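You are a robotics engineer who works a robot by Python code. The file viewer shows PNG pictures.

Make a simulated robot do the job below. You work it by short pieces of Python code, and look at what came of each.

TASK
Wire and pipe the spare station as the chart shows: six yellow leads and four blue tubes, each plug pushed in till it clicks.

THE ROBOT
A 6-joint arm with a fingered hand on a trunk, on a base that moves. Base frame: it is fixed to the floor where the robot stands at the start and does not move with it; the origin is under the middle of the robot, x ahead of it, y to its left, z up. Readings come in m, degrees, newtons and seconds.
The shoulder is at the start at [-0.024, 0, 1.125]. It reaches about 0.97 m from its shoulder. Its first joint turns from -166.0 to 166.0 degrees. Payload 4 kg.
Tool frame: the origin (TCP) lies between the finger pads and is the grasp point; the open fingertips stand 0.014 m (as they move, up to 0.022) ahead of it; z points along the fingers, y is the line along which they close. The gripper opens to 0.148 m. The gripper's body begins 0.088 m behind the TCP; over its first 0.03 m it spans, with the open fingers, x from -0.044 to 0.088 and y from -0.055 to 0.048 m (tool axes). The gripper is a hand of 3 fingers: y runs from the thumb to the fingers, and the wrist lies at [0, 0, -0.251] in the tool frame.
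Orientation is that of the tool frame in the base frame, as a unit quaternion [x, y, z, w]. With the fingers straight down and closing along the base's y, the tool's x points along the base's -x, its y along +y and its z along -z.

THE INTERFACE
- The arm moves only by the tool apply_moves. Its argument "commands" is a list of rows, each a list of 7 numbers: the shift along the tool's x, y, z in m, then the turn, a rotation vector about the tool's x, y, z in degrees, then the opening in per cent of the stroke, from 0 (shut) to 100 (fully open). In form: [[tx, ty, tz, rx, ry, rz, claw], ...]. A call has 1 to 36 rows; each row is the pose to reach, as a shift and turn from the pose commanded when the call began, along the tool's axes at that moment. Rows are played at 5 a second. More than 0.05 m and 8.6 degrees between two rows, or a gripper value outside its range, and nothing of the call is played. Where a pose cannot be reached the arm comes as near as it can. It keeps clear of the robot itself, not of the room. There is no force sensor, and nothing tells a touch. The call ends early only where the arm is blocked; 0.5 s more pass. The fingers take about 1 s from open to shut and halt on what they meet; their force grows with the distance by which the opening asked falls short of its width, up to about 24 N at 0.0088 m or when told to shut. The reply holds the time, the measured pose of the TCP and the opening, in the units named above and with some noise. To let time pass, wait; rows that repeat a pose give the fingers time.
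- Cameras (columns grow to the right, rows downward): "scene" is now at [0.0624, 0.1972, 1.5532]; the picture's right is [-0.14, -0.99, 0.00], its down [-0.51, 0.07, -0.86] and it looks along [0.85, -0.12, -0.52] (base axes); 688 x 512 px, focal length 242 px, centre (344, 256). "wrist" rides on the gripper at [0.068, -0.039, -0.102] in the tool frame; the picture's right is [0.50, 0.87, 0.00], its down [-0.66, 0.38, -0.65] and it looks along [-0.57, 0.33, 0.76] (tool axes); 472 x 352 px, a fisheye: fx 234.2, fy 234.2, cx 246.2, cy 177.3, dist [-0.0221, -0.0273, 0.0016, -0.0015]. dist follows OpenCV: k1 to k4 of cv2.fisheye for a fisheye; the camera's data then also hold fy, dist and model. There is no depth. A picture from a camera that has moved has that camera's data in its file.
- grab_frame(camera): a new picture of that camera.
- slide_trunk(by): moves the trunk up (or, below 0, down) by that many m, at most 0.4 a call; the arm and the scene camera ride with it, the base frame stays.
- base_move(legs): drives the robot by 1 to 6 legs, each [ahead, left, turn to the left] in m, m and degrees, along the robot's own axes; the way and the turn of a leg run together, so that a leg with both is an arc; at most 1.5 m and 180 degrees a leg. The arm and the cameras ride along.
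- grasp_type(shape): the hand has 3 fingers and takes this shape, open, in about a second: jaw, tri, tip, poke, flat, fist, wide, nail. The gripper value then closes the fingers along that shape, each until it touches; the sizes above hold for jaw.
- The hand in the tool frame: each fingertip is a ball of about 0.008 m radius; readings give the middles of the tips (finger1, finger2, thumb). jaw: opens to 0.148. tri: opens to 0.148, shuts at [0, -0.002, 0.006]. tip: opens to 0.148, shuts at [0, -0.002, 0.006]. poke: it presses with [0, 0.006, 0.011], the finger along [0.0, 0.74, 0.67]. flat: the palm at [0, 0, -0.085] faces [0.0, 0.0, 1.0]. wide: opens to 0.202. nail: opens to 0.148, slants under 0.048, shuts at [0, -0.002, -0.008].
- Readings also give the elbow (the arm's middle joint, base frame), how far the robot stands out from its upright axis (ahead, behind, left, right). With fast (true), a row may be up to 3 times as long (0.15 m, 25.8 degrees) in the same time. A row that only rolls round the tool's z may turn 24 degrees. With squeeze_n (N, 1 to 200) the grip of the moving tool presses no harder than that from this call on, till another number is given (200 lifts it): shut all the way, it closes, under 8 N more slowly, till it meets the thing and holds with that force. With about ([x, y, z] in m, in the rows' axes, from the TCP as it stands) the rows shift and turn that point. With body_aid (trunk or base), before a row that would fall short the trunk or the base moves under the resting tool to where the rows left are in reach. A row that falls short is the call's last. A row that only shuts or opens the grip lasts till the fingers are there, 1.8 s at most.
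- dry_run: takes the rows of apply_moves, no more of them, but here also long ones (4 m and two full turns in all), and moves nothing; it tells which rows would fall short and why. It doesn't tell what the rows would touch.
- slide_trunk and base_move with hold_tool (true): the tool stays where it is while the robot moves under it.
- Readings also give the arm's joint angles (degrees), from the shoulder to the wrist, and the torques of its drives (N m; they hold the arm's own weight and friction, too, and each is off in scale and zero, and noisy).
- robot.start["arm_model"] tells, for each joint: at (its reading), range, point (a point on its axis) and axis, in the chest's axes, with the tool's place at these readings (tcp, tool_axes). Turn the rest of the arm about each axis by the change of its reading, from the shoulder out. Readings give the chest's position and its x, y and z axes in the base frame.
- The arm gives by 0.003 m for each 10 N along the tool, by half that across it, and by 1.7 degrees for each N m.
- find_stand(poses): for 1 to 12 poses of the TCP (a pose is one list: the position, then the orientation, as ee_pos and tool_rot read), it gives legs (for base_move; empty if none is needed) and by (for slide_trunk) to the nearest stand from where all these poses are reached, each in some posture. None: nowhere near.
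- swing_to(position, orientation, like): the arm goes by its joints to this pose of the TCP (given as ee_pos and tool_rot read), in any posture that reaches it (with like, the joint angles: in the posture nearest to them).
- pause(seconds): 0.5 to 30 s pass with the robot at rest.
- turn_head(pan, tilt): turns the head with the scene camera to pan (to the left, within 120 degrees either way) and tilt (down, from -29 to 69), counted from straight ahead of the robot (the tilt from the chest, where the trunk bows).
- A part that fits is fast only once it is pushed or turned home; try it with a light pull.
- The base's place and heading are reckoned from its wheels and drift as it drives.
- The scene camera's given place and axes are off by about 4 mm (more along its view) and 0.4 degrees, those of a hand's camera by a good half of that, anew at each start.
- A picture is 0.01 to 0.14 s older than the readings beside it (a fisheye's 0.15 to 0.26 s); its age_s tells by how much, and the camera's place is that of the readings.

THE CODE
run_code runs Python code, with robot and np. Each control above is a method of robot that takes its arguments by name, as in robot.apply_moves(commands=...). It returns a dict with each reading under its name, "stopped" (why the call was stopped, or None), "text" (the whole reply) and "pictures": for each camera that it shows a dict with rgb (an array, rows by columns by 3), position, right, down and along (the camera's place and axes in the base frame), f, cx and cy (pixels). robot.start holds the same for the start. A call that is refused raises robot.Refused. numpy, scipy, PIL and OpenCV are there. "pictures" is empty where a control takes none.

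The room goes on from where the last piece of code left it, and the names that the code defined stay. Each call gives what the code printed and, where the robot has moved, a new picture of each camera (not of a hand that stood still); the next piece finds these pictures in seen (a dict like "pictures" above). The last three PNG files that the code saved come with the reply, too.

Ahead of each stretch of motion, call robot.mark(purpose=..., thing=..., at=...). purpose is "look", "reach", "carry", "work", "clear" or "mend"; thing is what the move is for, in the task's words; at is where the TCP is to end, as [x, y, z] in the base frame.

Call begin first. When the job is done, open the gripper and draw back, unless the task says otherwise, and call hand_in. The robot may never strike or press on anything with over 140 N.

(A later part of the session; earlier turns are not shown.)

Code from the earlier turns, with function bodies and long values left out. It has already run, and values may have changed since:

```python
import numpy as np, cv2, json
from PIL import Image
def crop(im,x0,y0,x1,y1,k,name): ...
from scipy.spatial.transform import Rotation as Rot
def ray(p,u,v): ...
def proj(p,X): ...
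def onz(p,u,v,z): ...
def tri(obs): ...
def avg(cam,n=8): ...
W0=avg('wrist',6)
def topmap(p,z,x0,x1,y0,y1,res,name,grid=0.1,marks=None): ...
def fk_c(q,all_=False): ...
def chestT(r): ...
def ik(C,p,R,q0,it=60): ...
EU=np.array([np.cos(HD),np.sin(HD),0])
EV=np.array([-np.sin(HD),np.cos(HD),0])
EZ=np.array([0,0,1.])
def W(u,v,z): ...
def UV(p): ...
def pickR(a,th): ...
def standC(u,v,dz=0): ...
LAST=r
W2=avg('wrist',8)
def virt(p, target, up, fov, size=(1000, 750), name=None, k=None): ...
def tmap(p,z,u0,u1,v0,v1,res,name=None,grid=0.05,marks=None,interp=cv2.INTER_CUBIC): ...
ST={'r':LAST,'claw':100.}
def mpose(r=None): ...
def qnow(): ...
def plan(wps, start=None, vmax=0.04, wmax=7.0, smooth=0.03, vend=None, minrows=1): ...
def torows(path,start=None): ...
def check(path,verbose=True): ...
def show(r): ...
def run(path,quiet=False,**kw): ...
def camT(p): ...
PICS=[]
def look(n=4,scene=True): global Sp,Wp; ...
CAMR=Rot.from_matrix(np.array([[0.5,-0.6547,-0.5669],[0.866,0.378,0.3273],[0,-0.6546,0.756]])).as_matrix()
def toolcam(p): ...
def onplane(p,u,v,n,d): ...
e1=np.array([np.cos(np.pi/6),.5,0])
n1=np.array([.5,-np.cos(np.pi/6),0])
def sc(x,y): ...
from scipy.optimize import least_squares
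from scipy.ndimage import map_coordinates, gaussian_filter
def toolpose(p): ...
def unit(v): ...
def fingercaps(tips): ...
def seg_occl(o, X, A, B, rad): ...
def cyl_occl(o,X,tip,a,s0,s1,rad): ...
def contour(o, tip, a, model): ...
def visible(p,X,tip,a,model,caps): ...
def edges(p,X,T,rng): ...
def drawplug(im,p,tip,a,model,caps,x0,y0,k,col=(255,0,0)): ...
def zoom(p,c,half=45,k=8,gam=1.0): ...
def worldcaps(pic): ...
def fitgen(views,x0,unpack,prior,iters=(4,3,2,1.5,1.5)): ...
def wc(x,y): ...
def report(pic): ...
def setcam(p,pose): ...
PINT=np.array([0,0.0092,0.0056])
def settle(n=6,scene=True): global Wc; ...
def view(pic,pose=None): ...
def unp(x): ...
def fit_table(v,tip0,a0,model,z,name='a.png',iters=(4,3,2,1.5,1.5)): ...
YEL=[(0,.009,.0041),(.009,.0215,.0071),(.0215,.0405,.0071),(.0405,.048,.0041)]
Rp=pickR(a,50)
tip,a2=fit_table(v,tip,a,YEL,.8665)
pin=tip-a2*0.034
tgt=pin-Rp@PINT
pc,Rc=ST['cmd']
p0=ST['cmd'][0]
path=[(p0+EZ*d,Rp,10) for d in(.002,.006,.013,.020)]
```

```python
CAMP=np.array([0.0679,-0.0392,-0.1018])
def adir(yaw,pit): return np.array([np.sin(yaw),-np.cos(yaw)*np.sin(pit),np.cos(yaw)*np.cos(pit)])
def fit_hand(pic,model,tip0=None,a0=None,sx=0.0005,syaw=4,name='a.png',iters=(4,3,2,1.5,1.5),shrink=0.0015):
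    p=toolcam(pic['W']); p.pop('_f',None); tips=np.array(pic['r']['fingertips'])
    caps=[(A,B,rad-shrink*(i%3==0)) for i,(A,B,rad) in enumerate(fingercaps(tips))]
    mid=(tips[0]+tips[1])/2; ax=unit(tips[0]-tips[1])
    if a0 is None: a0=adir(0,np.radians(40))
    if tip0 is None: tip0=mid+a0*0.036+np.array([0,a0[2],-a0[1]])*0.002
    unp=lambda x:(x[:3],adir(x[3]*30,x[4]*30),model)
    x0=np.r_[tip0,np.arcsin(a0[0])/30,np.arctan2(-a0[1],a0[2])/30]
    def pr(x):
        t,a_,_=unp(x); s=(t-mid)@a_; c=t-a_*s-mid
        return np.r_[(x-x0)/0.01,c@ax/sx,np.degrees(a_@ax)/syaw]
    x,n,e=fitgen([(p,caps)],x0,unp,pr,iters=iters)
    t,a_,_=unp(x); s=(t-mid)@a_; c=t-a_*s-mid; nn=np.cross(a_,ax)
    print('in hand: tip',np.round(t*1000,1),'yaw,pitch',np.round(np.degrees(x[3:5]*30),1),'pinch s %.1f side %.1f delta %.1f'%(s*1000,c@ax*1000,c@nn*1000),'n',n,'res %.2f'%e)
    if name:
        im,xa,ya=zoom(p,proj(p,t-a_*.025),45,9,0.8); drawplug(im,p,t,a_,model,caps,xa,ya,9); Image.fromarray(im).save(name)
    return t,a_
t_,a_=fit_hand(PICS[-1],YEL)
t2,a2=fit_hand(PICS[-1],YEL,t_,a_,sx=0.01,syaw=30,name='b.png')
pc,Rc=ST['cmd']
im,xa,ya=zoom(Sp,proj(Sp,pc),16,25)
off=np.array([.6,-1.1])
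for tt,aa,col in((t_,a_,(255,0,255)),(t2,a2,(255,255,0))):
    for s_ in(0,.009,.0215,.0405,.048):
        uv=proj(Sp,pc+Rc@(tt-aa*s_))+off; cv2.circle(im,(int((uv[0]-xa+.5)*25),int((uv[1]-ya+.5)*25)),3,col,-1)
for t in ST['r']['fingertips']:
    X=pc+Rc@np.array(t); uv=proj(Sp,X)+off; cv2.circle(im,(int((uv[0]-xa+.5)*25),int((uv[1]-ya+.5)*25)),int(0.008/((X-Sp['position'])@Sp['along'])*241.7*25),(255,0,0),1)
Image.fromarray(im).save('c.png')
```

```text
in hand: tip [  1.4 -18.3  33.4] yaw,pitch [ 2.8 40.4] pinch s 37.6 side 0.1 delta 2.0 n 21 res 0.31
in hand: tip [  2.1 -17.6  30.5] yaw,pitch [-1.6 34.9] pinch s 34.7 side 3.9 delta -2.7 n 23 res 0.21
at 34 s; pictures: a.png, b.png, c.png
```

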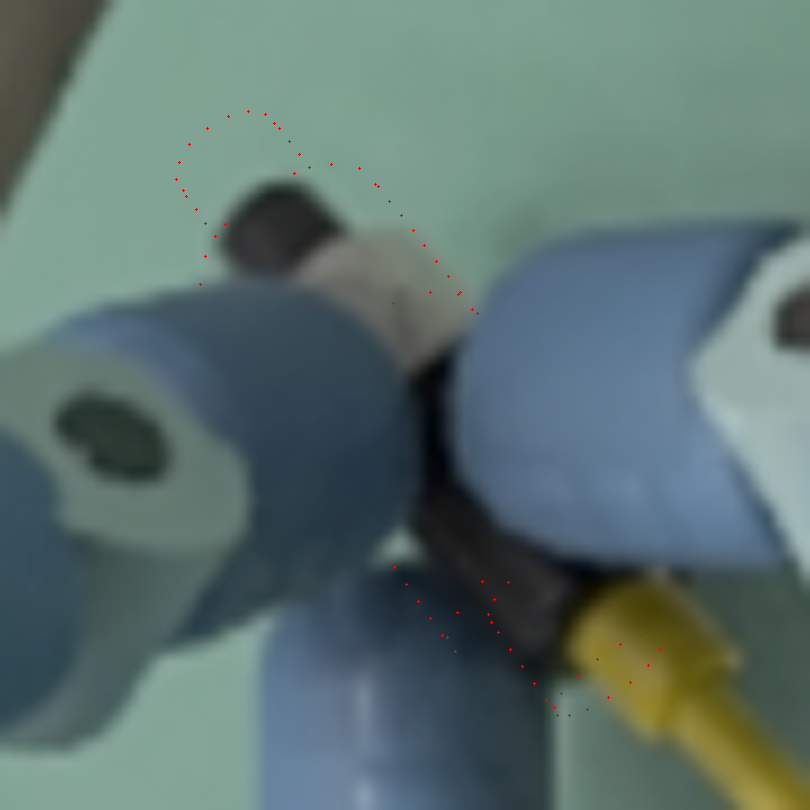

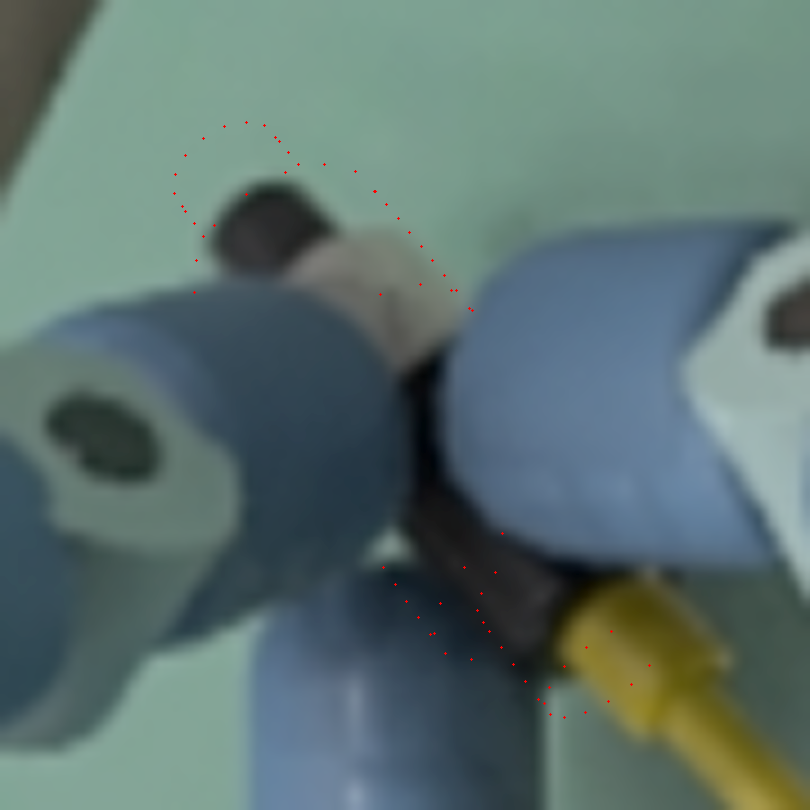

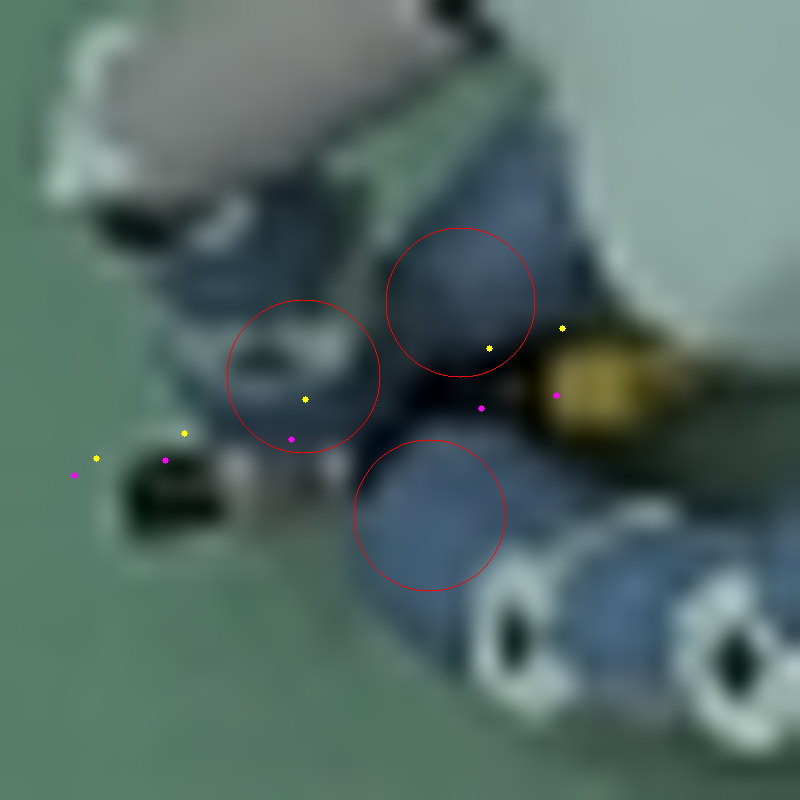

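```python
def init_hand(pic,pn,pr_,sn=0.003,sr=0.0445):
    p=toolcam(pic['W']); tips=np.array(pic['r']['fingertips']); mid=(tips[0]+tips[1])/2; ax=np.array([1.,0,0])
    o=p['position']; d1=ray(p,*pn); d2=ray(p,*pr_)
    def f(x):
        A=o+d1*x[0]; B=o+d2*x[1]; a_=unit(A-B); s=(A-mid)@a_; c=A-a_*s-mid
        return [(np.linalg.norm(A-B)-(sr-sn))/0.001,c@ax/0.0005,np.degrees(a_[0])/5]
    x=least_squares(f,[0.15,0.13],x_scale=1e-3).x; A=o+d1*x[0]; B=o+d2*x[1]; a_=unit(A-B)
    return A+a_*sn,a_
t0,a0=init_hand(PICS[-1],wc(352,350),wc(608,635)); print(t0,a0)
t_,a_=fit_hand(PICS[-1],YEL,t0,a0,iters=(2,2,1.5,1.5),shrink=0.003)
t2,a2=fit_hand(PICS[-1],YEL,t_,a_,sx=0.01,syaw=30,name='b.png',iters=(2,2,1.5,1.5),shrink=0.003)
im,xa,ya=zoom(Sp,proj(Sp,pc),16,25)
for tt,aa,col in((t_,a_,(255,0,255)),(t2,a2,(255,255,0))):
    for s_ in(0,.009,.0215,.0405,.048):
        uv=proj(Sp,pc+Rc@(tt-aa*s_))+off; cv2.circle(im,(int((uv[0]-xa+.5)*25),int((uv[1]-ya+.5)*25)),3,col,-1)
for t in ST['r']['fingertips']:
    X=pc+Rc@np.array(t); uv=proj(Sp,X)+off; cv2.circle(im,(int((uv[0]-xa+.5)*25),int((uv[1]-ya+.5)*25)),int(0.008/((X-Sp['position'])@Sp['along'])*241.7*25),(255,0,0),1)
Image.fromarray(im).save('c.png')
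```

```text
[-0.00032806 -0.01517578  0.03178551] [ 0.00936897 -0.72129007  0.69256974]
in hand: tip [ -2.2 -13.1  33.3] yaw,pitch [-2.7 41.5] pinch s 34.1 side -0.3 delta 6.4 n 49 res 0.22
in hand: tip [ -2.8 -13.   34.5] yaw,pitch [-1.8 42.8] pinch s 34.7 side -1.4 delta 8.0 n 49 res 0.14
at 34 s; pictures: a.png, b.png, c.png
```

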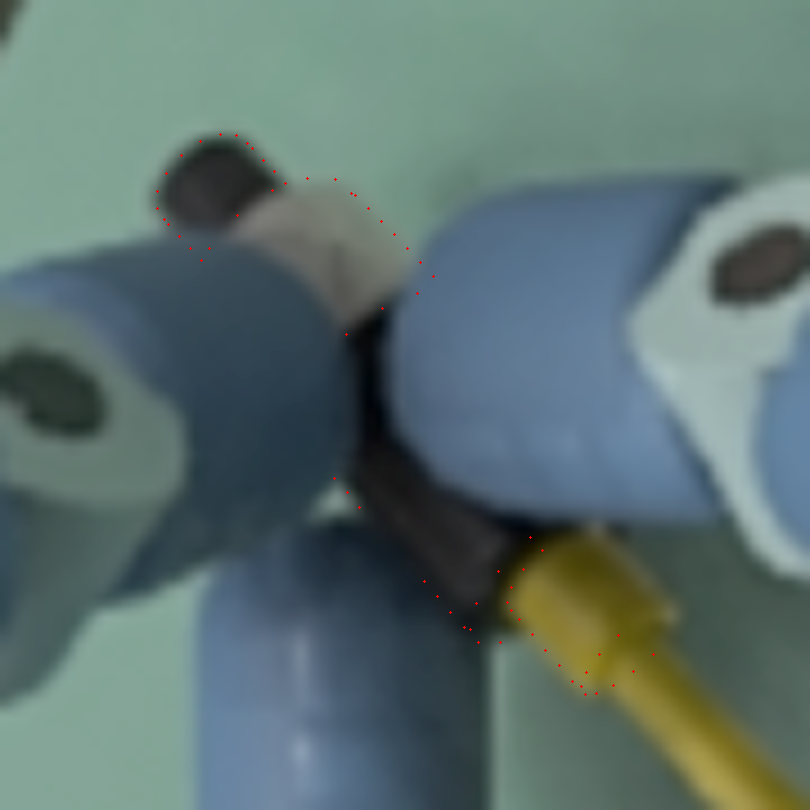

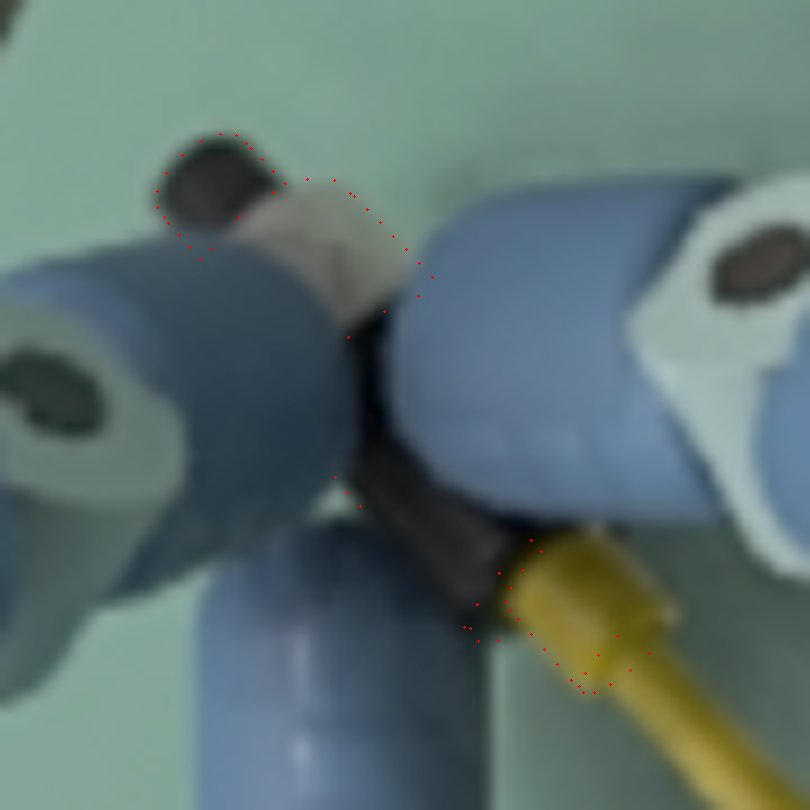

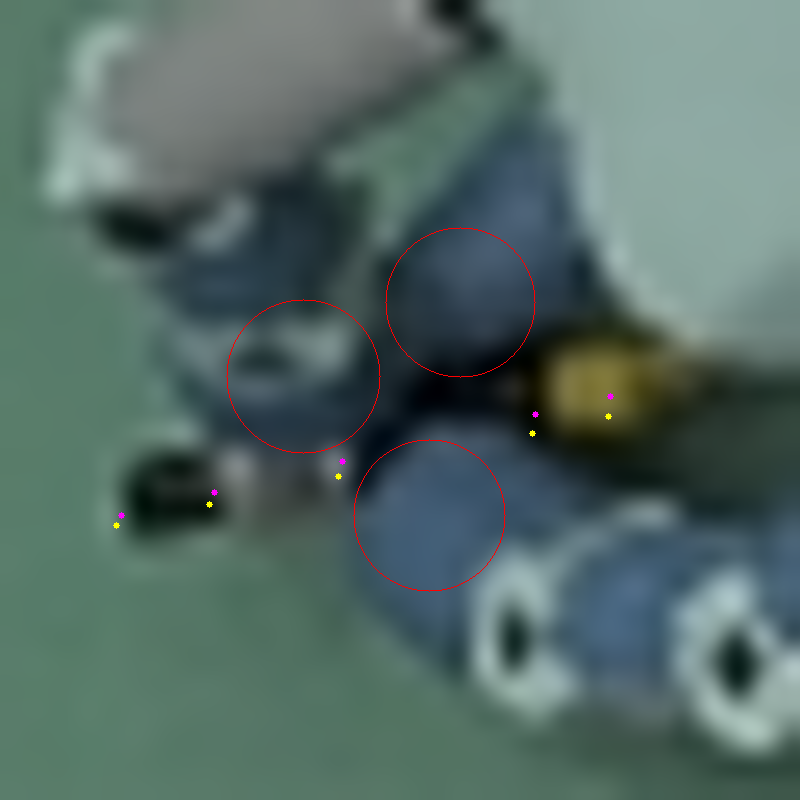

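```python
HAND=dict(tip=t_,a=a_)
def insR(a_tool,lean):
    # plug straight down, thumb side toward the heading 'lean' (deg; 180 = toward the robot, table axes)
    h=W(np.cos(np.radians(lean)),np.sin(np.radians(lean)),0)
    s=np.array([0,-1.,0]); s=unit(s-(s@a_tool)*a_tool)
    A=np.array([a_tool,s,np.cross(a_tool,s)]).T; B=np.array([-EZ,h,np.cross(-EZ,h)]).T
    return B@A.T
def tipto(P,R): return np.asarray(P)-R@HAND['tip']
def between(R1,R2,t): return (Rot.from_matrix(R1)*Rot.from_rotvec(t*Rot.from_matrix(R1.T@R2).as_rotvec())).as_matrix()
Ri=insR(HAND['a'],180); p0,R0=ST['cmd']
end=tipto(W(1.023,0.265,0.945),Ri)
wps=[(p0+EZ*.06+EU*.02-EV*.03,between(R0,Ri,.12),10),(end+EZ*.045-EU*.04+EV*.02,between(R0,Ri,.92),10),(end,Ri,10)]
path=plan(wps,vmax=0.035,wmax=7.5); check(path)
robot.mark(purpose="carry",thing="yellow lead's plug to S2",at=[float(x) for x in end])
r=run(path); settle()
crop(Wp['rgb'],110,0,390,240,5,'a.png')
```

```text
rows 19 max err 0.0 end q [-28.  34.  95. -76.  18.  94.] min [-36.  28.  92. -76.  18.  36.] max [-28.  39. 106.  97.  33.  94.] max step [ 1.  4.  2. 15.  3.  9.]
t 38.7 stopped None uvz [1.011  0.2657 0.9795] off mm [0.3 0.6 0.8] deg [ 0.12  0.07 -0.16] gap 0.0179
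  tips [[0.0104, 0.0044, 0.0038], [-0.0114, 0.0039, 0.004], [0.0003, -0.0102, 0.0029]] 
  q [-28.0, 33.8, 0.0, 94.7, -74.8, 17.8, 93.0] tau [-1.93, -23.27, -0.51, -8.94, -0.2, 0.09, 0.08] chest [0.3134, 0.1144, 1.1301]
pic 14 cam in tool(meas) [ 0.0694 -0.0395 -0.1031] (cmd) [ 0.0703 -0.0381 -0.1034]
cam [-0.5   2.5   1.6   0.22  0.12 -0.04] read [ 0.3   0.6   0.6   0.18  0.24 -0.23] fk [-0.6   0.9   1.1   0.2   0.13 -0.16]
at 39 s; pictures: scene, wrist, a.png
```

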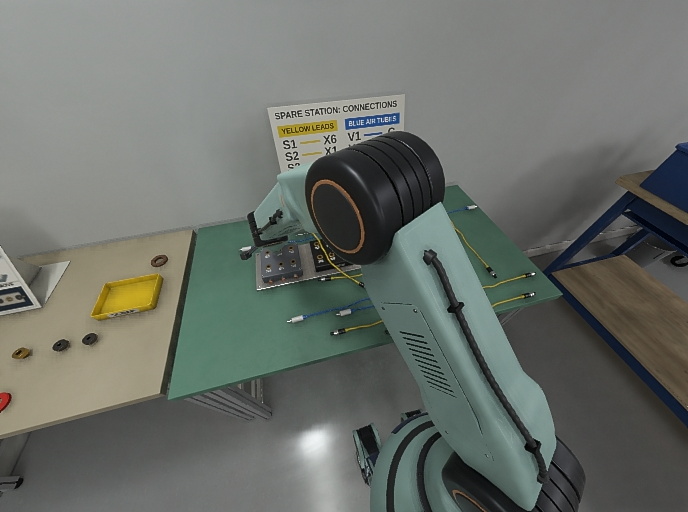

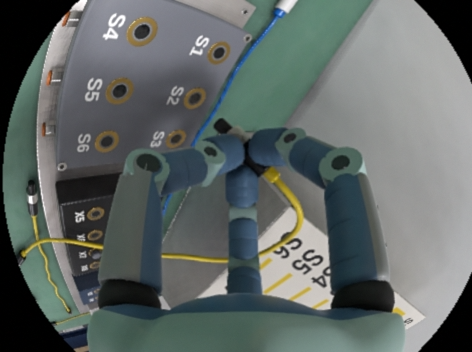

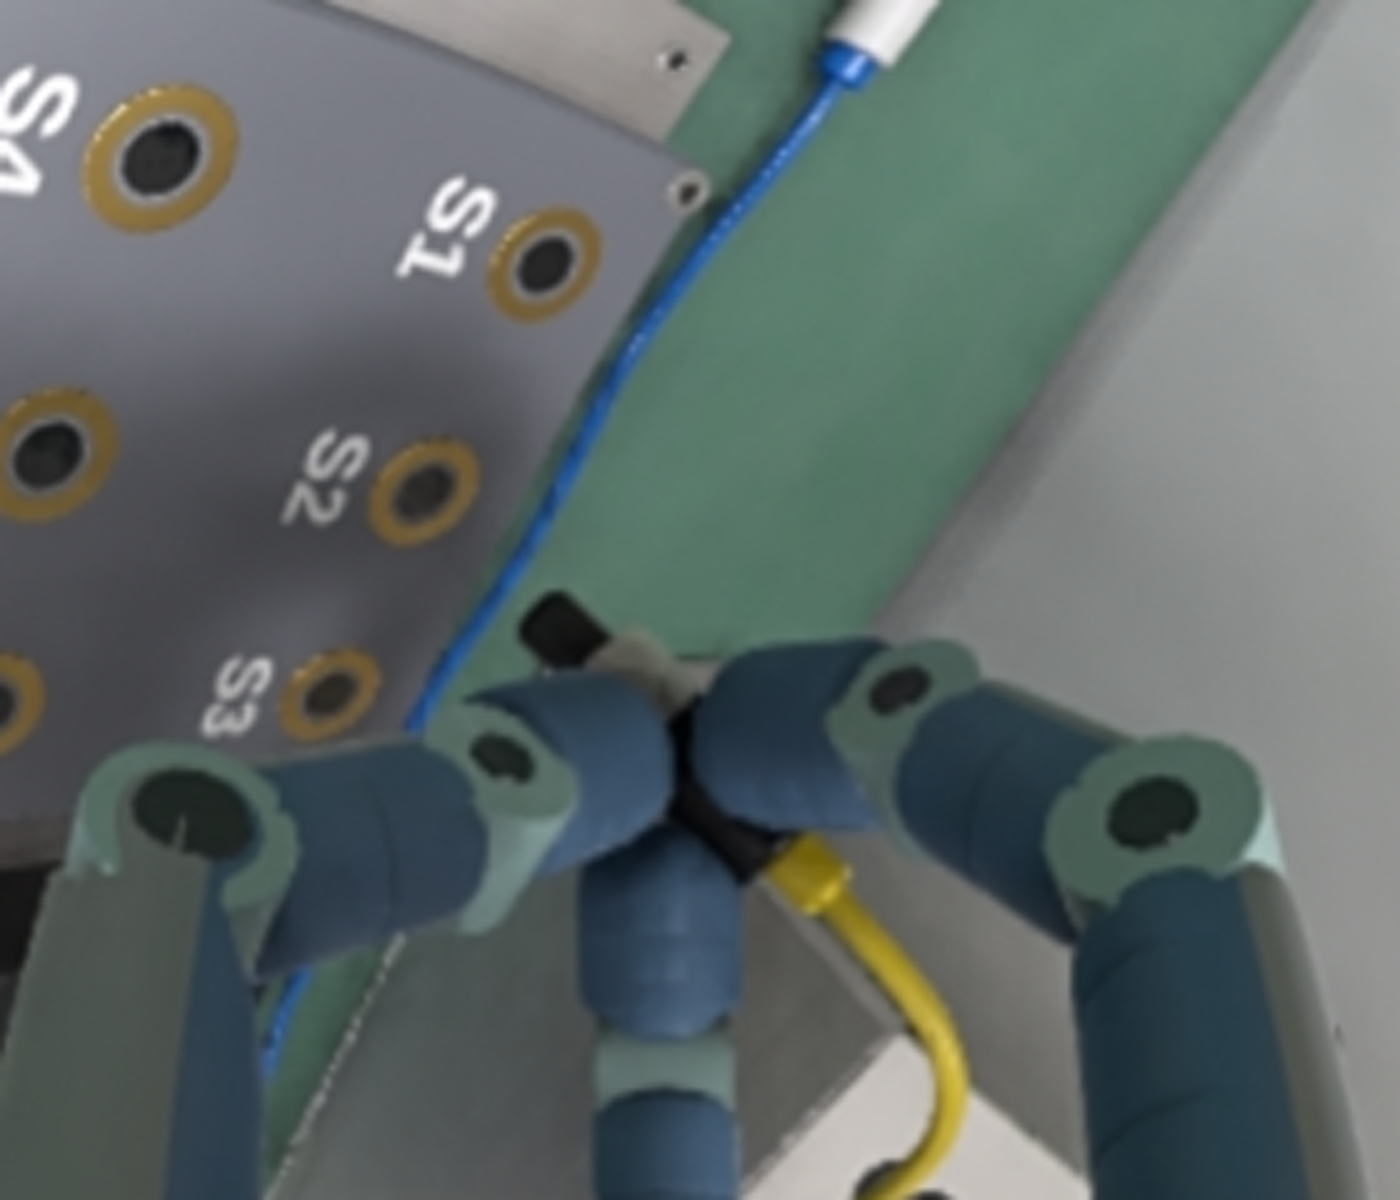

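```python
def circfit(p,c0,z,rad,caps=(),iters=(4,2.5,1.5),fixr=False,extra=None):
    c=np.array(c0[:2],float); r_=rad; an=np.radians(np.arange(0,360,10))
    for rng in iters:
        D=np.cos(an)[:,None]*EU+np.sin(an)[:,None]*EV; T=-np.sin(an)[:,None]*EU+np.cos(an)[:,None]*EV
        X=W(c[0],c[1],z)+r_*D; v=np.ones(len(an),bool)
        for A,B,rd in caps: v&=~seg_occl(np.array(p['position']),X,A,B,rd+0.001)
        if extra is not None: v&=extra(X)
        uv=proj(p,X); v&=(uv[:,0]>3)&(uv[:,0]<468)&(uv[:,1]>3)&(uv[:,1]<348)&(np.hypot(uv[:,0]-246,uv[:,1]-177)<238)
        e,nr,ok,gm=edges(p,X,T,rng); m=v&ok
        if m.sum()<12: return None
        def f(x):
            X=W(x[0],x[1],z)+x[2]*D; return np.r_[((proj(p,X)-e)*nr).sum(1)[m]/0.3,(x[2]-rad)/(0.00005 if fixr else 0.002)]
        s=least_squares(f,np.r_[c,r_],x_scale=1e-3,loss='cauchy'); c=s.x[:2]; r_=s.x[2]
    return c,r_,int(m.sum()),float(np.median(np.abs(s.fun))*0.3)
v=view(PICS[-1]); Wc,caps=v
px={'S1':(218.5,52.5),'S2':(194.5,97.8),'S3':(175.7,138.3),'S4':(141.7,31),'S5':(119.5,90),'S6':(106.5,141.5)}
for z in(.896,.900,.904):
    out={}
    for k,q in px.items():
        c0=UV(onz(Wc,*q,z)); o=circfit(Wc,c0,z,.0095,caps); out[k]=o
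    print(z,{k:(np.round(o[0],4).tolist(),round(o[1]*1000,2),o[2],round(o[3],2)) for k,o in out.items() if o})
tmap(Wc,.900,.90,1.08,.15,.36,.0002,'b.png',grid=.02)
t0,a0=init_hand(PICS[-1],(110+553/5-.4,622/5-.4),(110+808/5-.4,875/5-.4))
t_,a_=fit_hand(PICS[-1],YEL,t0,a0,iters=(2,2,1.5,1.5),shrink=0.003,syaw=10)
t2,a2=fit_hand(PICS[-1],YEL,t_,a_,sx=0.01,syaw=30,name=None,iters=(2,2,1.5,1.5),shrink=0.003)
```

```text
0.896 {'S1': ([1.0289, 0.3005], np.float64(9.75), 36, 0.09), 'S2': ([1.0287, 0.2583], np.float64(10.03), 36, 0.14), 'S3': ([1.0284, 0.2166], np.float64(10.04), 26, 0.25), 'S4': ([0.964, 0.301], np.float64(9.9), 36, 0.13), 'S5': ([0.9636, 0.2589], np.float64(9.94), 36, 0.12), 'S6': ([0.9634, 0.2167], np.float64(10.07), 36, 0.12)}
0.9 {'S1': ([1.0254, 0.3012], np.float64(9.46), 36, 0.11), 'S2': ([1.0253, 0.2603], np.float64(9.74), 36, 0.12), 'S3': ([1.025, 0.2198], np.float64(9.74), 27, 0.25), 'S4': ([0.9625, 0.3017], np.float64(9.61), 36, 0.13), 'S5': ([0.962, 0.2609], np.float64(9.66), 36, 0.12), 'S6': ([0.9618, 0.2199], np.float64(9.77), 36, 0.12)}
0.904 {'S1': ([1.022, 0.302], np.float64(9.16), 36, 0.11), 'S2': ([1.0218, 0.2623], np.float64(9.43), 36, 0.12), 'S3': ([1.0215, 0.223], np.float64(9.45), 27, 0.25), 'S4': ([0.9609, 0.3025], np.float64(9.33), 36, 0.14), 'S5': ([0.9605, 0.2629], np.float64(9.37), 36, 0.12), 'S6': ([0.9603, 0.2231], np.float64(9.47), 36, 0.12)}
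in hand: tip [  2.5 -21.5  24.7] yaw,pitch [ 4.5 61.7] pinch s 32.6 side 0.4 delta 6.2 n 46 res 0.16
in hand: tip [  3.1 -21.6  23.5] yaw,pitch [ 3.7 60.9] pinch s 32.2 side 1.5 delta 4.6 n 57 res 0.29
at 39 s; pictures: b.png, a.png
```

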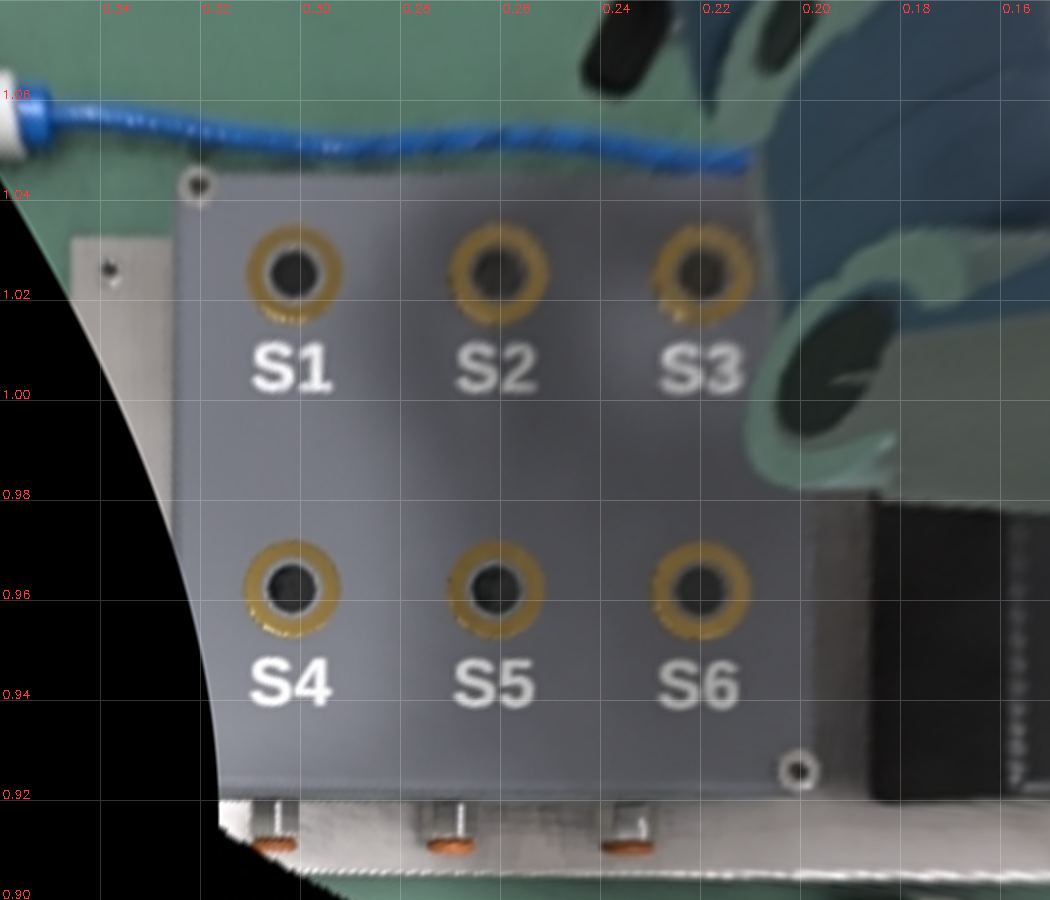

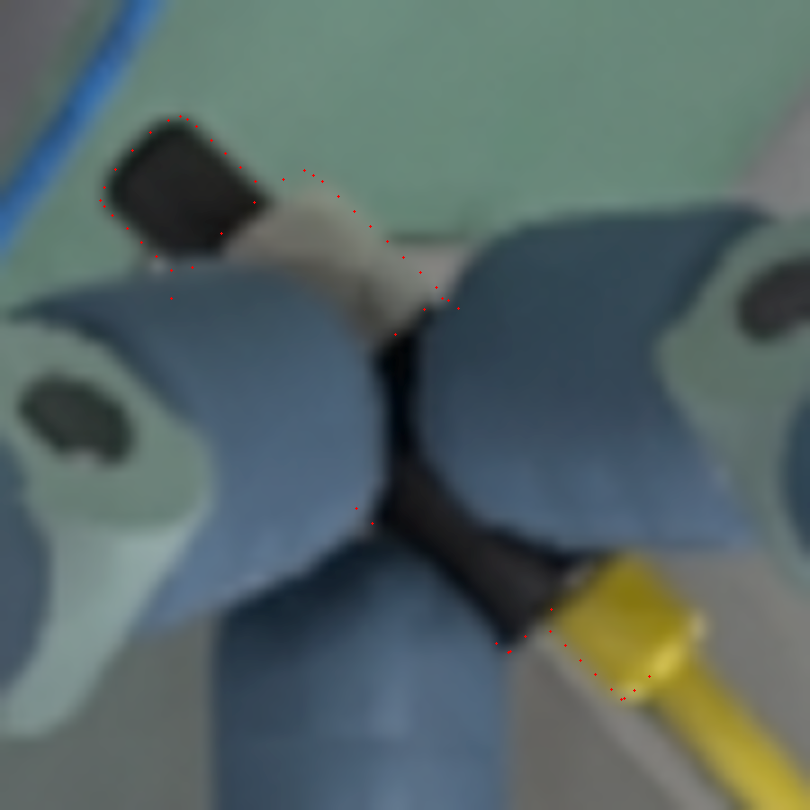

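```python
SOCK={}
def setblock(names,c,yaw,z,du=0.062,dv=0.040):
    R=np.array([[np.cos(yaw),-np.sin(yaw)],[np.sin(yaw),np.cos(yaw)]])
    for i,row in enumerate(names):
        for j,k in enumerate(row):
            q=np.array(c)+R@np.array([(0.5-i)*du,((len(row)-1)/2-j)*dv]); SOCK[k]=W(q[0],q[1],z)
setblock([['S1','S2','S3'],['S4','S5','S6']],(0.9921,0.2619),-0.007,0.9025)
RING={k:0.0095 for k in SOCK}
def pnp(pic,names,pose=None,sp=0.002,sr=0.3,name=None,iters=(4,2.5,1.5),caps_extra=(),verbose=True):
    p0,R0=pose or pic['cmd']; an=np.radians(np.arange(0,360,10))
    D=np.cos(an)[:,None]*EU+np.sin(an)[:,None]*EV; T=-np.sin(an)[:,None]*EU+np.cos(an)[:,None]*EV
    X=np.vstack([SOCK[k]+RING[k]*D for k in names]); TT=np.vstack([T]*len(names)); ids=np.repeat(np.arange(len(names)),len(an))
    Cn=np.vstack([np.tile(SOCK[k],(len(an),1)) for k in names]); DD=np.vstack([D]*len(names))
    un=lambda x:(p0+x[:3],Rot.from_rotvec(x[3:6]*5).as_matrix()@R0)
    x=np.zeros(7); base=dict(pic['W']); base['_f']=gaussian_filter(base['rgb'].astype(np.float32),(0.4,0.4,0))
    for rng in iters:
        ps=un(x); p=setcam(base,ps); p['_f']=base['_f']; v=np.ones(len(X),bool)
        cps=[(ps[0]+ps[1]@A,ps[0]+ps[1]@B,rad) for A,B,rad in fingercaps(pic['r']['fingertips'])+list(caps_extra)]
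        for A,B,rd in cps+OBST: v&=~seg_occl(p['position'],X,A,B,rd+0.001)
        uv=proj(p,X); v&=(uv[:,0]>3)&(uv[:,0]<468)&(uv[:,1]>3)&(uv[:,1]<348)&(np.hypot(uv[:,0]-246,uv[:,1]-177)<232)
        v&=~((uv[:,1]>292)&(uv[:,0]>85)&(uv[:,0]<408))
        e,nr,ok,gm=edges(p,X+DD*x[6],TT,rng); m=v&ok
        def f(x):
            q=setcam(base,un(x)); r_=((proj(q,X+DD*x[6])-e)*nr).sum(1)[m]/0.4
            return np.r_[np.sign(r_)*np.sqrt(np.log1p(r_**2)),x[:3]/sp,np.degrees(x[3:6]*5)/sr,x[6]/0.0003]
        s=least_squares(f,x,x_scale=1e-3); x=s.x
    ps=un(x); p=setcam(base,ps); res=((proj(p,X+DD*x[6])-e)*nr).sum(1)
    if verbose: print('pnp: true-cmd mm',np.round(UV(ps[0]-pic['cmd'][0])*1000,2),'deg',np.round(UV(np.degrees(Rot.from_matrix(ps[1]@pic['cmd'][1].T).as_rotvec())),2),'dr %.2f'%(x[6]*1000),{k:(int((m&(ids==i)).sum()),round(float(np.median(np.abs(res[m&(ids==i)]))),2)) for i,k in enumerate(names) if (m&(ids==i)).sum()>0})
    return ps
OBST=[]
Sn=['S1','S2','S3','S4','S5','S6']
TP=pnp(PICS[-1],Sn)
HAND=dict(tip=t_,a=a_)
def go_true(TP,p_true,R_true):
    # commanded pose that puts the real tool at the wanted pose
    pc,Rc=ST['cmd']; return pc+(p_true-TP[0]),R_true@TP[1].T@Rc
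Rw=insR(adir(np.arcsin(a_[0]),np.radians(51)),180)
print('plug dir',np.round(UV(Rw@a_),3))
pw=tipto(SOCK['S2']+EZ*0.008,Rw)
path=plan([(*go_true(TP,pw,Rw),10)],vmax=0.015,wmax=3); check(path)
r=run(path); settle()
TP=pnp(PICS[-1],Sn)
t_,a_=fit_hand(PICS[-1],YEL,t_,a_,iters=(3,2,1.5,1.5),shrink=0.003,syaw=10)
print('tip-socket mm',np.round(UV(TP[0]+TP[1]@t_-SOCK['S2'])*1000,2),'dir',np.round(UV(TP[1]@a_),3))
```

```text
pnp: true-cmd mm [-0.16 -0.38  0.05] deg [ 0.32 -0.11  0.11] dr -0.03 {'S1': (36, 0.19), 'S2': (36, 0.14), 'S3': (26, 0.26), 'S4': (36, 0.15), 'S5': (36, 0.12), 'S6': (36, 0.12)}
plug dir [-0.184  0.019 -0.983]
rows 7 max err 0.0 end q [-33.  42.  94. -99.  35. 121.] min [-33.  34.  94. -99.  19.  98.] max [-28.  42.  95. -80.  35. 121.] max step [1. 2. 0. 6. 4. 7.]
t 40.8 stopped None uvz [1.0172 0.2637 0.944 ] off mm [-0.4  1.   1.2] deg [-0.05 -0.26  0.19] gap 0.0179
  tips [[0.0104, 0.0044, 0.0038], [-0.011, 0.004, 0.0028], [0.0003, -0.0102, 0.0029]] 
  q [-32.9, 41.5, 0.0, 93.8, -99.3, 34.9, 121.0] tau [-2.49, -24.45, 0.05, -8.4, -0.34, 0.83, 0.15] chest [0.3134, 0.1145, 1.1301]
pic 15 cam in tool(meas) [ 0.0684 -0.0381 -0.1019] (cmd) [ 0.0688 -0.0379 -0.1032]
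cam [ 0.2   1.5   2.3  -0.08 -0.19  0.23] read [-0.5   0.9   1.4  -0.05 -0.26  0.19] fk [-0.7   1.    1.9  -0.04 -0.23  0.23]
pnp: true-cmd mm [ 0.14 -0.26  0.04] deg [ 0.39 -0.27  0.46] dr 0.04 {'S1': (36, 0.23), 'S2': (35, 0.15), 'S4': (36, 0.2), 'S5': (36, 0.14), 'S6': (21, 0.23)}
in hand: tip [  2.3 -21.6  24.9] yaw,pitch [ 5.6 63.9] pinch s 32.7 side -0.2 delta 8.1 n 44 res 0.20
tip-socket mm [ 0.46 -0.    7.82] dir [-0.218  0.043 -0.975]
at 41 s; pictures: scene, wrist, a.png
```

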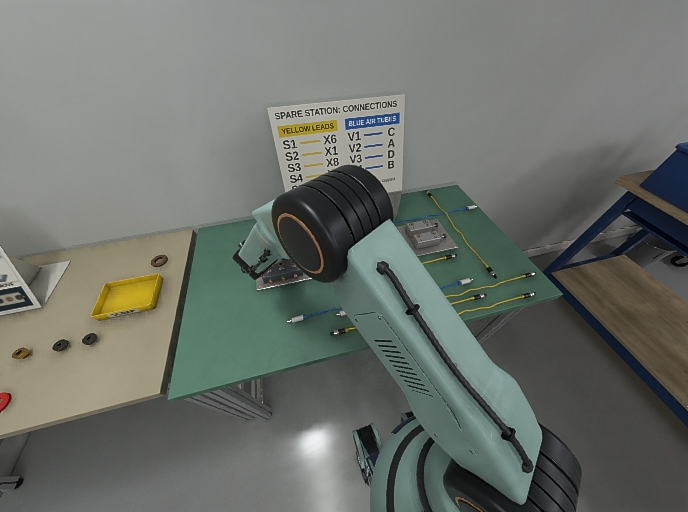

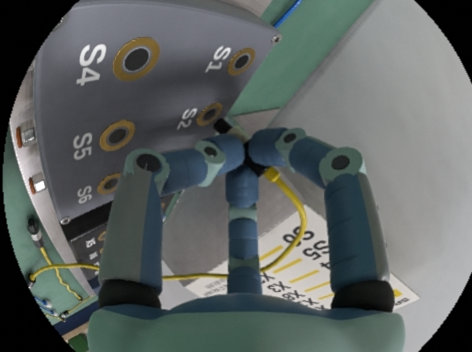

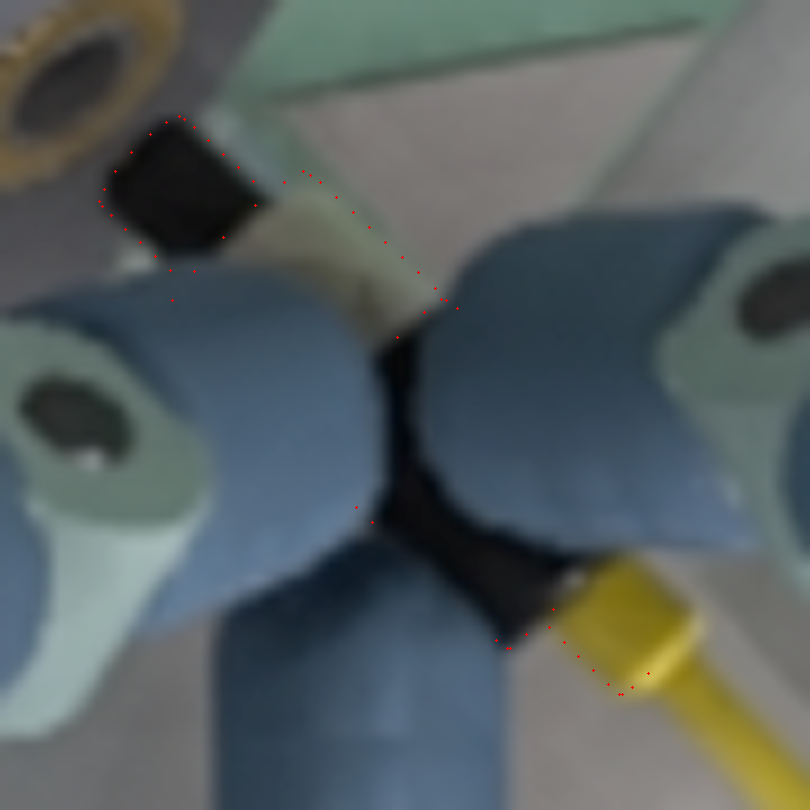

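```python
cal=[(W0,robot.start['fingertips'],0),(W2,LAST['fingertips'],0)]+[(PICS[i]['W'],PICS[i]['r']['fingertips'],45) for i in(0,2,3,5,7,10)]
im=W2['rgb']; TC=toolcam(W2)
for nm,xy in(('f1 dist open',(384.3,107.2)),('f1 mid open',(397.8,156.3))):
    X=onplane(TC,*xy,n1,0.009); print(nm,round(X@e1,4),round(X[2],4))
def tipdir(t,sl):
    e=unit([t[0],t[1],0]); return -e*np.sin(np.radians(sl))+np.array([0,0,1.])*np.cos(np.radians(sl))
def camx(p,x):
    q={k:v for k,v in p.items()}; R=Rot.from_rotvec(x[3:6]*5).as_matrix()@CAMR
    q.update(position=CAMP+CAMR@x[:3],right=R[:,0],down=R[:,1],along=R[:,2]); return q
def tipsil(o,t,sl,rho,e):
    d=tipdir(t,sl); c=np.array(t)+d*e; w=c-o; L=np.linalg.norm(w); w/=L
    f_=unit(d-(d@w)*w); g=np.cross(w,f_); an=np.radians(np.arange(-80,81,10))
    D=np.cos(an)[:,None]*f_+np.sin(an)[:,None]*g; T=-np.sin(an)[:,None]*f_+np.cos(an)[:,None]*g
    return c-w*rho**2/L+D*rho*np.sqrt(1-(rho/L)**2),T
x=np.r_[np.zeros(6),.0095,-.001,.010]
for rng in(3,2,1.5,1.5):
    obs=[]
    for p,tips,sl in cal:
        q=camx(p,x)
        for t in tips:
            X,T=tipsil(q['position'],t,sl if sl else x[8]*1000,x[6],x[7]); e,nr,ok,gm=edges(q,X,T,rng); obs.append((p,t,sl,e,nr,ok))
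    def f(x):
        res=[]
        for p,t,sl,e,nr,ok in obs:
            q=camx(p,x); X,T=tipsil(q['position'],t,sl if sl else x[8]*1000,x[6],x[7]); res.append(((proj(q,X)-e)*nr).sum(1)[ok]/0.5)
        r_=np.concatenate(res); return np.r_[np.sign(r_)*np.sqrt(np.log1p(r_**2))*.4,x[:3]/[.002,.002,.004],np.degrees(x[3:6]*5)/.25,(x[8]-.010)/.01]
    s=least_squares(f,x,x_scale=1e-3); x=s.x
print('cam shift (right,down,along) mm',np.round(x[:3]*1000,2),'rot deg',np.round(np.degrees(x[3:6]*5),2),'rho,e,slant',np.round(x[6:]*1000,2),np.median(np.abs(s.fun))/.4*.5)
print(np.round(np.sqrt(np.diag(np.linalg.inv(s.jac.T@s.jac)))*1000,2))
rows=[]
for p,tips,sl in(cal[1],cal[4]):
    q=camx(p,x); ims=[]
    for t in tips:
        im,xa,ya=zoom(q,proj(q,t),26,9); X,T=tipsil(q['position'],t,sl if sl else x[8]*1000,x[6],x[7])
        for u in np.vstack([proj(q,X),proj(q,t)]): cv2.circle(im,(int((u[0]-xa+.5)*9),int((u[1]-ya+.5)*9)),2,(255,0,0),-1)
        ims.append(im)
    rows.append(np.hstack(ims))
Image.fromarray(np.vstack(rows)).save('a.png'); XCAL=x
```

```text
f1 dist open 0.0755 -0.0166
f1 mid open 0.0648 -0.0467
cam shift (right,down,along) mm [ 0.59  2.11 -2.48] rot deg [0.03 0.19 0.04] rho,e,slant [10.32 -3.84  5.43] 0.3716455304202933
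[0.49 0.38 0.87 0.65 0.64 0.38 0.14 0.32 7.31]
at 41 s; pictures: a.png
```

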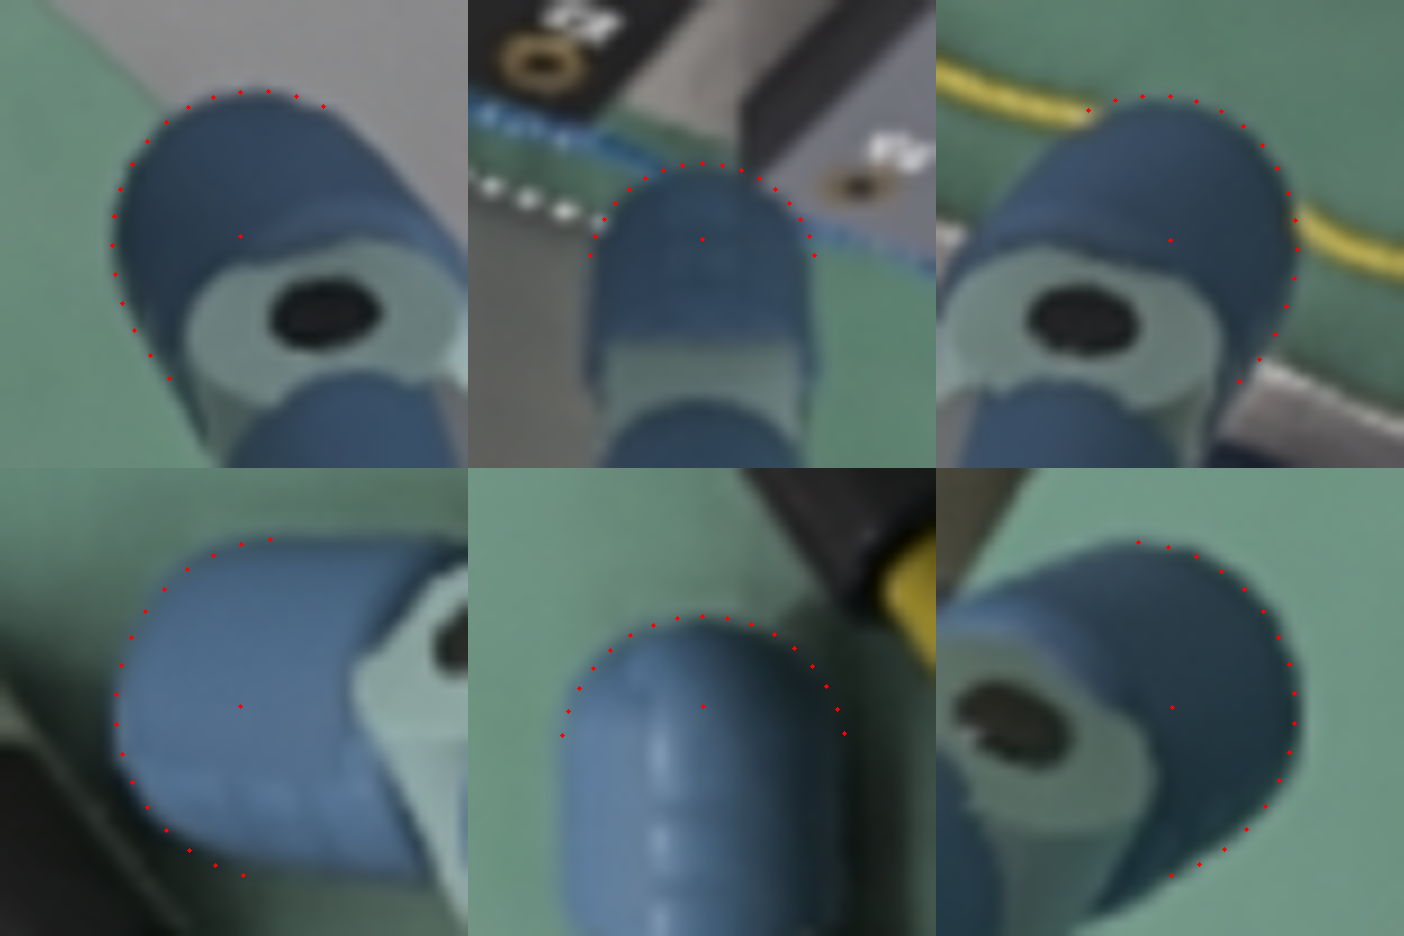

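```python
HAND=dict(tip=(t_+HAND['tip'])/2,a=unit(a_+HAND['a']))
robot.mark(purpose="work",thing="yellow lead's plug into S2",at=[float(x) for x in tipto(SOCK['S2']-EZ*.009,TP[1])])
aw=TP[1]@HAND['a']; Rw=TP[1]
path=[(*go_true(TP,tipto(SOCK['S2']+aw*d,Rw),Rw),10) for d in(-.004,-.001,.001,.003)]
r=run(path); settle()
def status(name,model,names,syaw=10,fit=True):
    global TP,t_,a_
    TP=pnp(PICS[-1],names)
    if fit: t_,a_=fit_hand(PICS[-1],model,t_,a_,iters=(3,2,1.5,1.5),shrink=0.003,syaw=syaw)
    print('tip-socket mm',np.round(UV(TP[0]+TP[1]@t_-SOCK[name])*1000,2),'dir',np.round(UV(TP[1]@a_),3))
status('S2',YEL,Sn)
crop(Wp['rgb'],180,90,300,200,9,'b.png')
```

```text
t 42.4 stopped None uvz [1.0164 0.2631 0.9346] off mm [-0.2  0.4  2.7] deg [ 0.01 -0.16  0.29] gap 0.0181
  tips [[0.0115, 0.0062, 0.0029], [-0.0121, 0.0059, 0.0037], [0.0003, -0.0102, 0.0029]] 
  q [-32.9, 42.6, 0.0, 93.8, -101.0, 35.2, 123.0] tau [-2.05, -21.44, 0.04, -6.86, -0.14, 0.23, 0.12] chest [0.3133, 0.1143, 1.1301]
pic 16 cam in tool(meas) [ 0.0699 -0.0392 -0.1016] (cmd) [ 0.0698 -0.0386 -0.1029]
cam [ 0.1   2.4   1.3  -0.02 -0.19  0.19] read [-0.1   0.6   1.6   0.01 -0.16  0.29] fk [-0.9   1.1   1.3  -0.03 -0.19  0.2 ]
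pnp: true-cmd mm [0.14 0.16 0.21] deg [ 0.13 -0.44  0.49] dr -0.00 {'S1': (36, 0.25), 'S2': (14, 0.31), 'S4': (36, 0.21), 'S5': (26, 0.13), 'S6': (5, 0.24)}
in hand: tip [  0.9 -19.8  25.9] yaw,pitch [ 2.8 62.1] pinch s 33.1 side -0.3 delta 7.9 n 36 res 0.30
tip-socket mm [ 1.29 -1.18 -1.94] dir [-0.189 -0.012 -0.982]
at 43 s; pictures: scene, wrist, a.png, b.png
```

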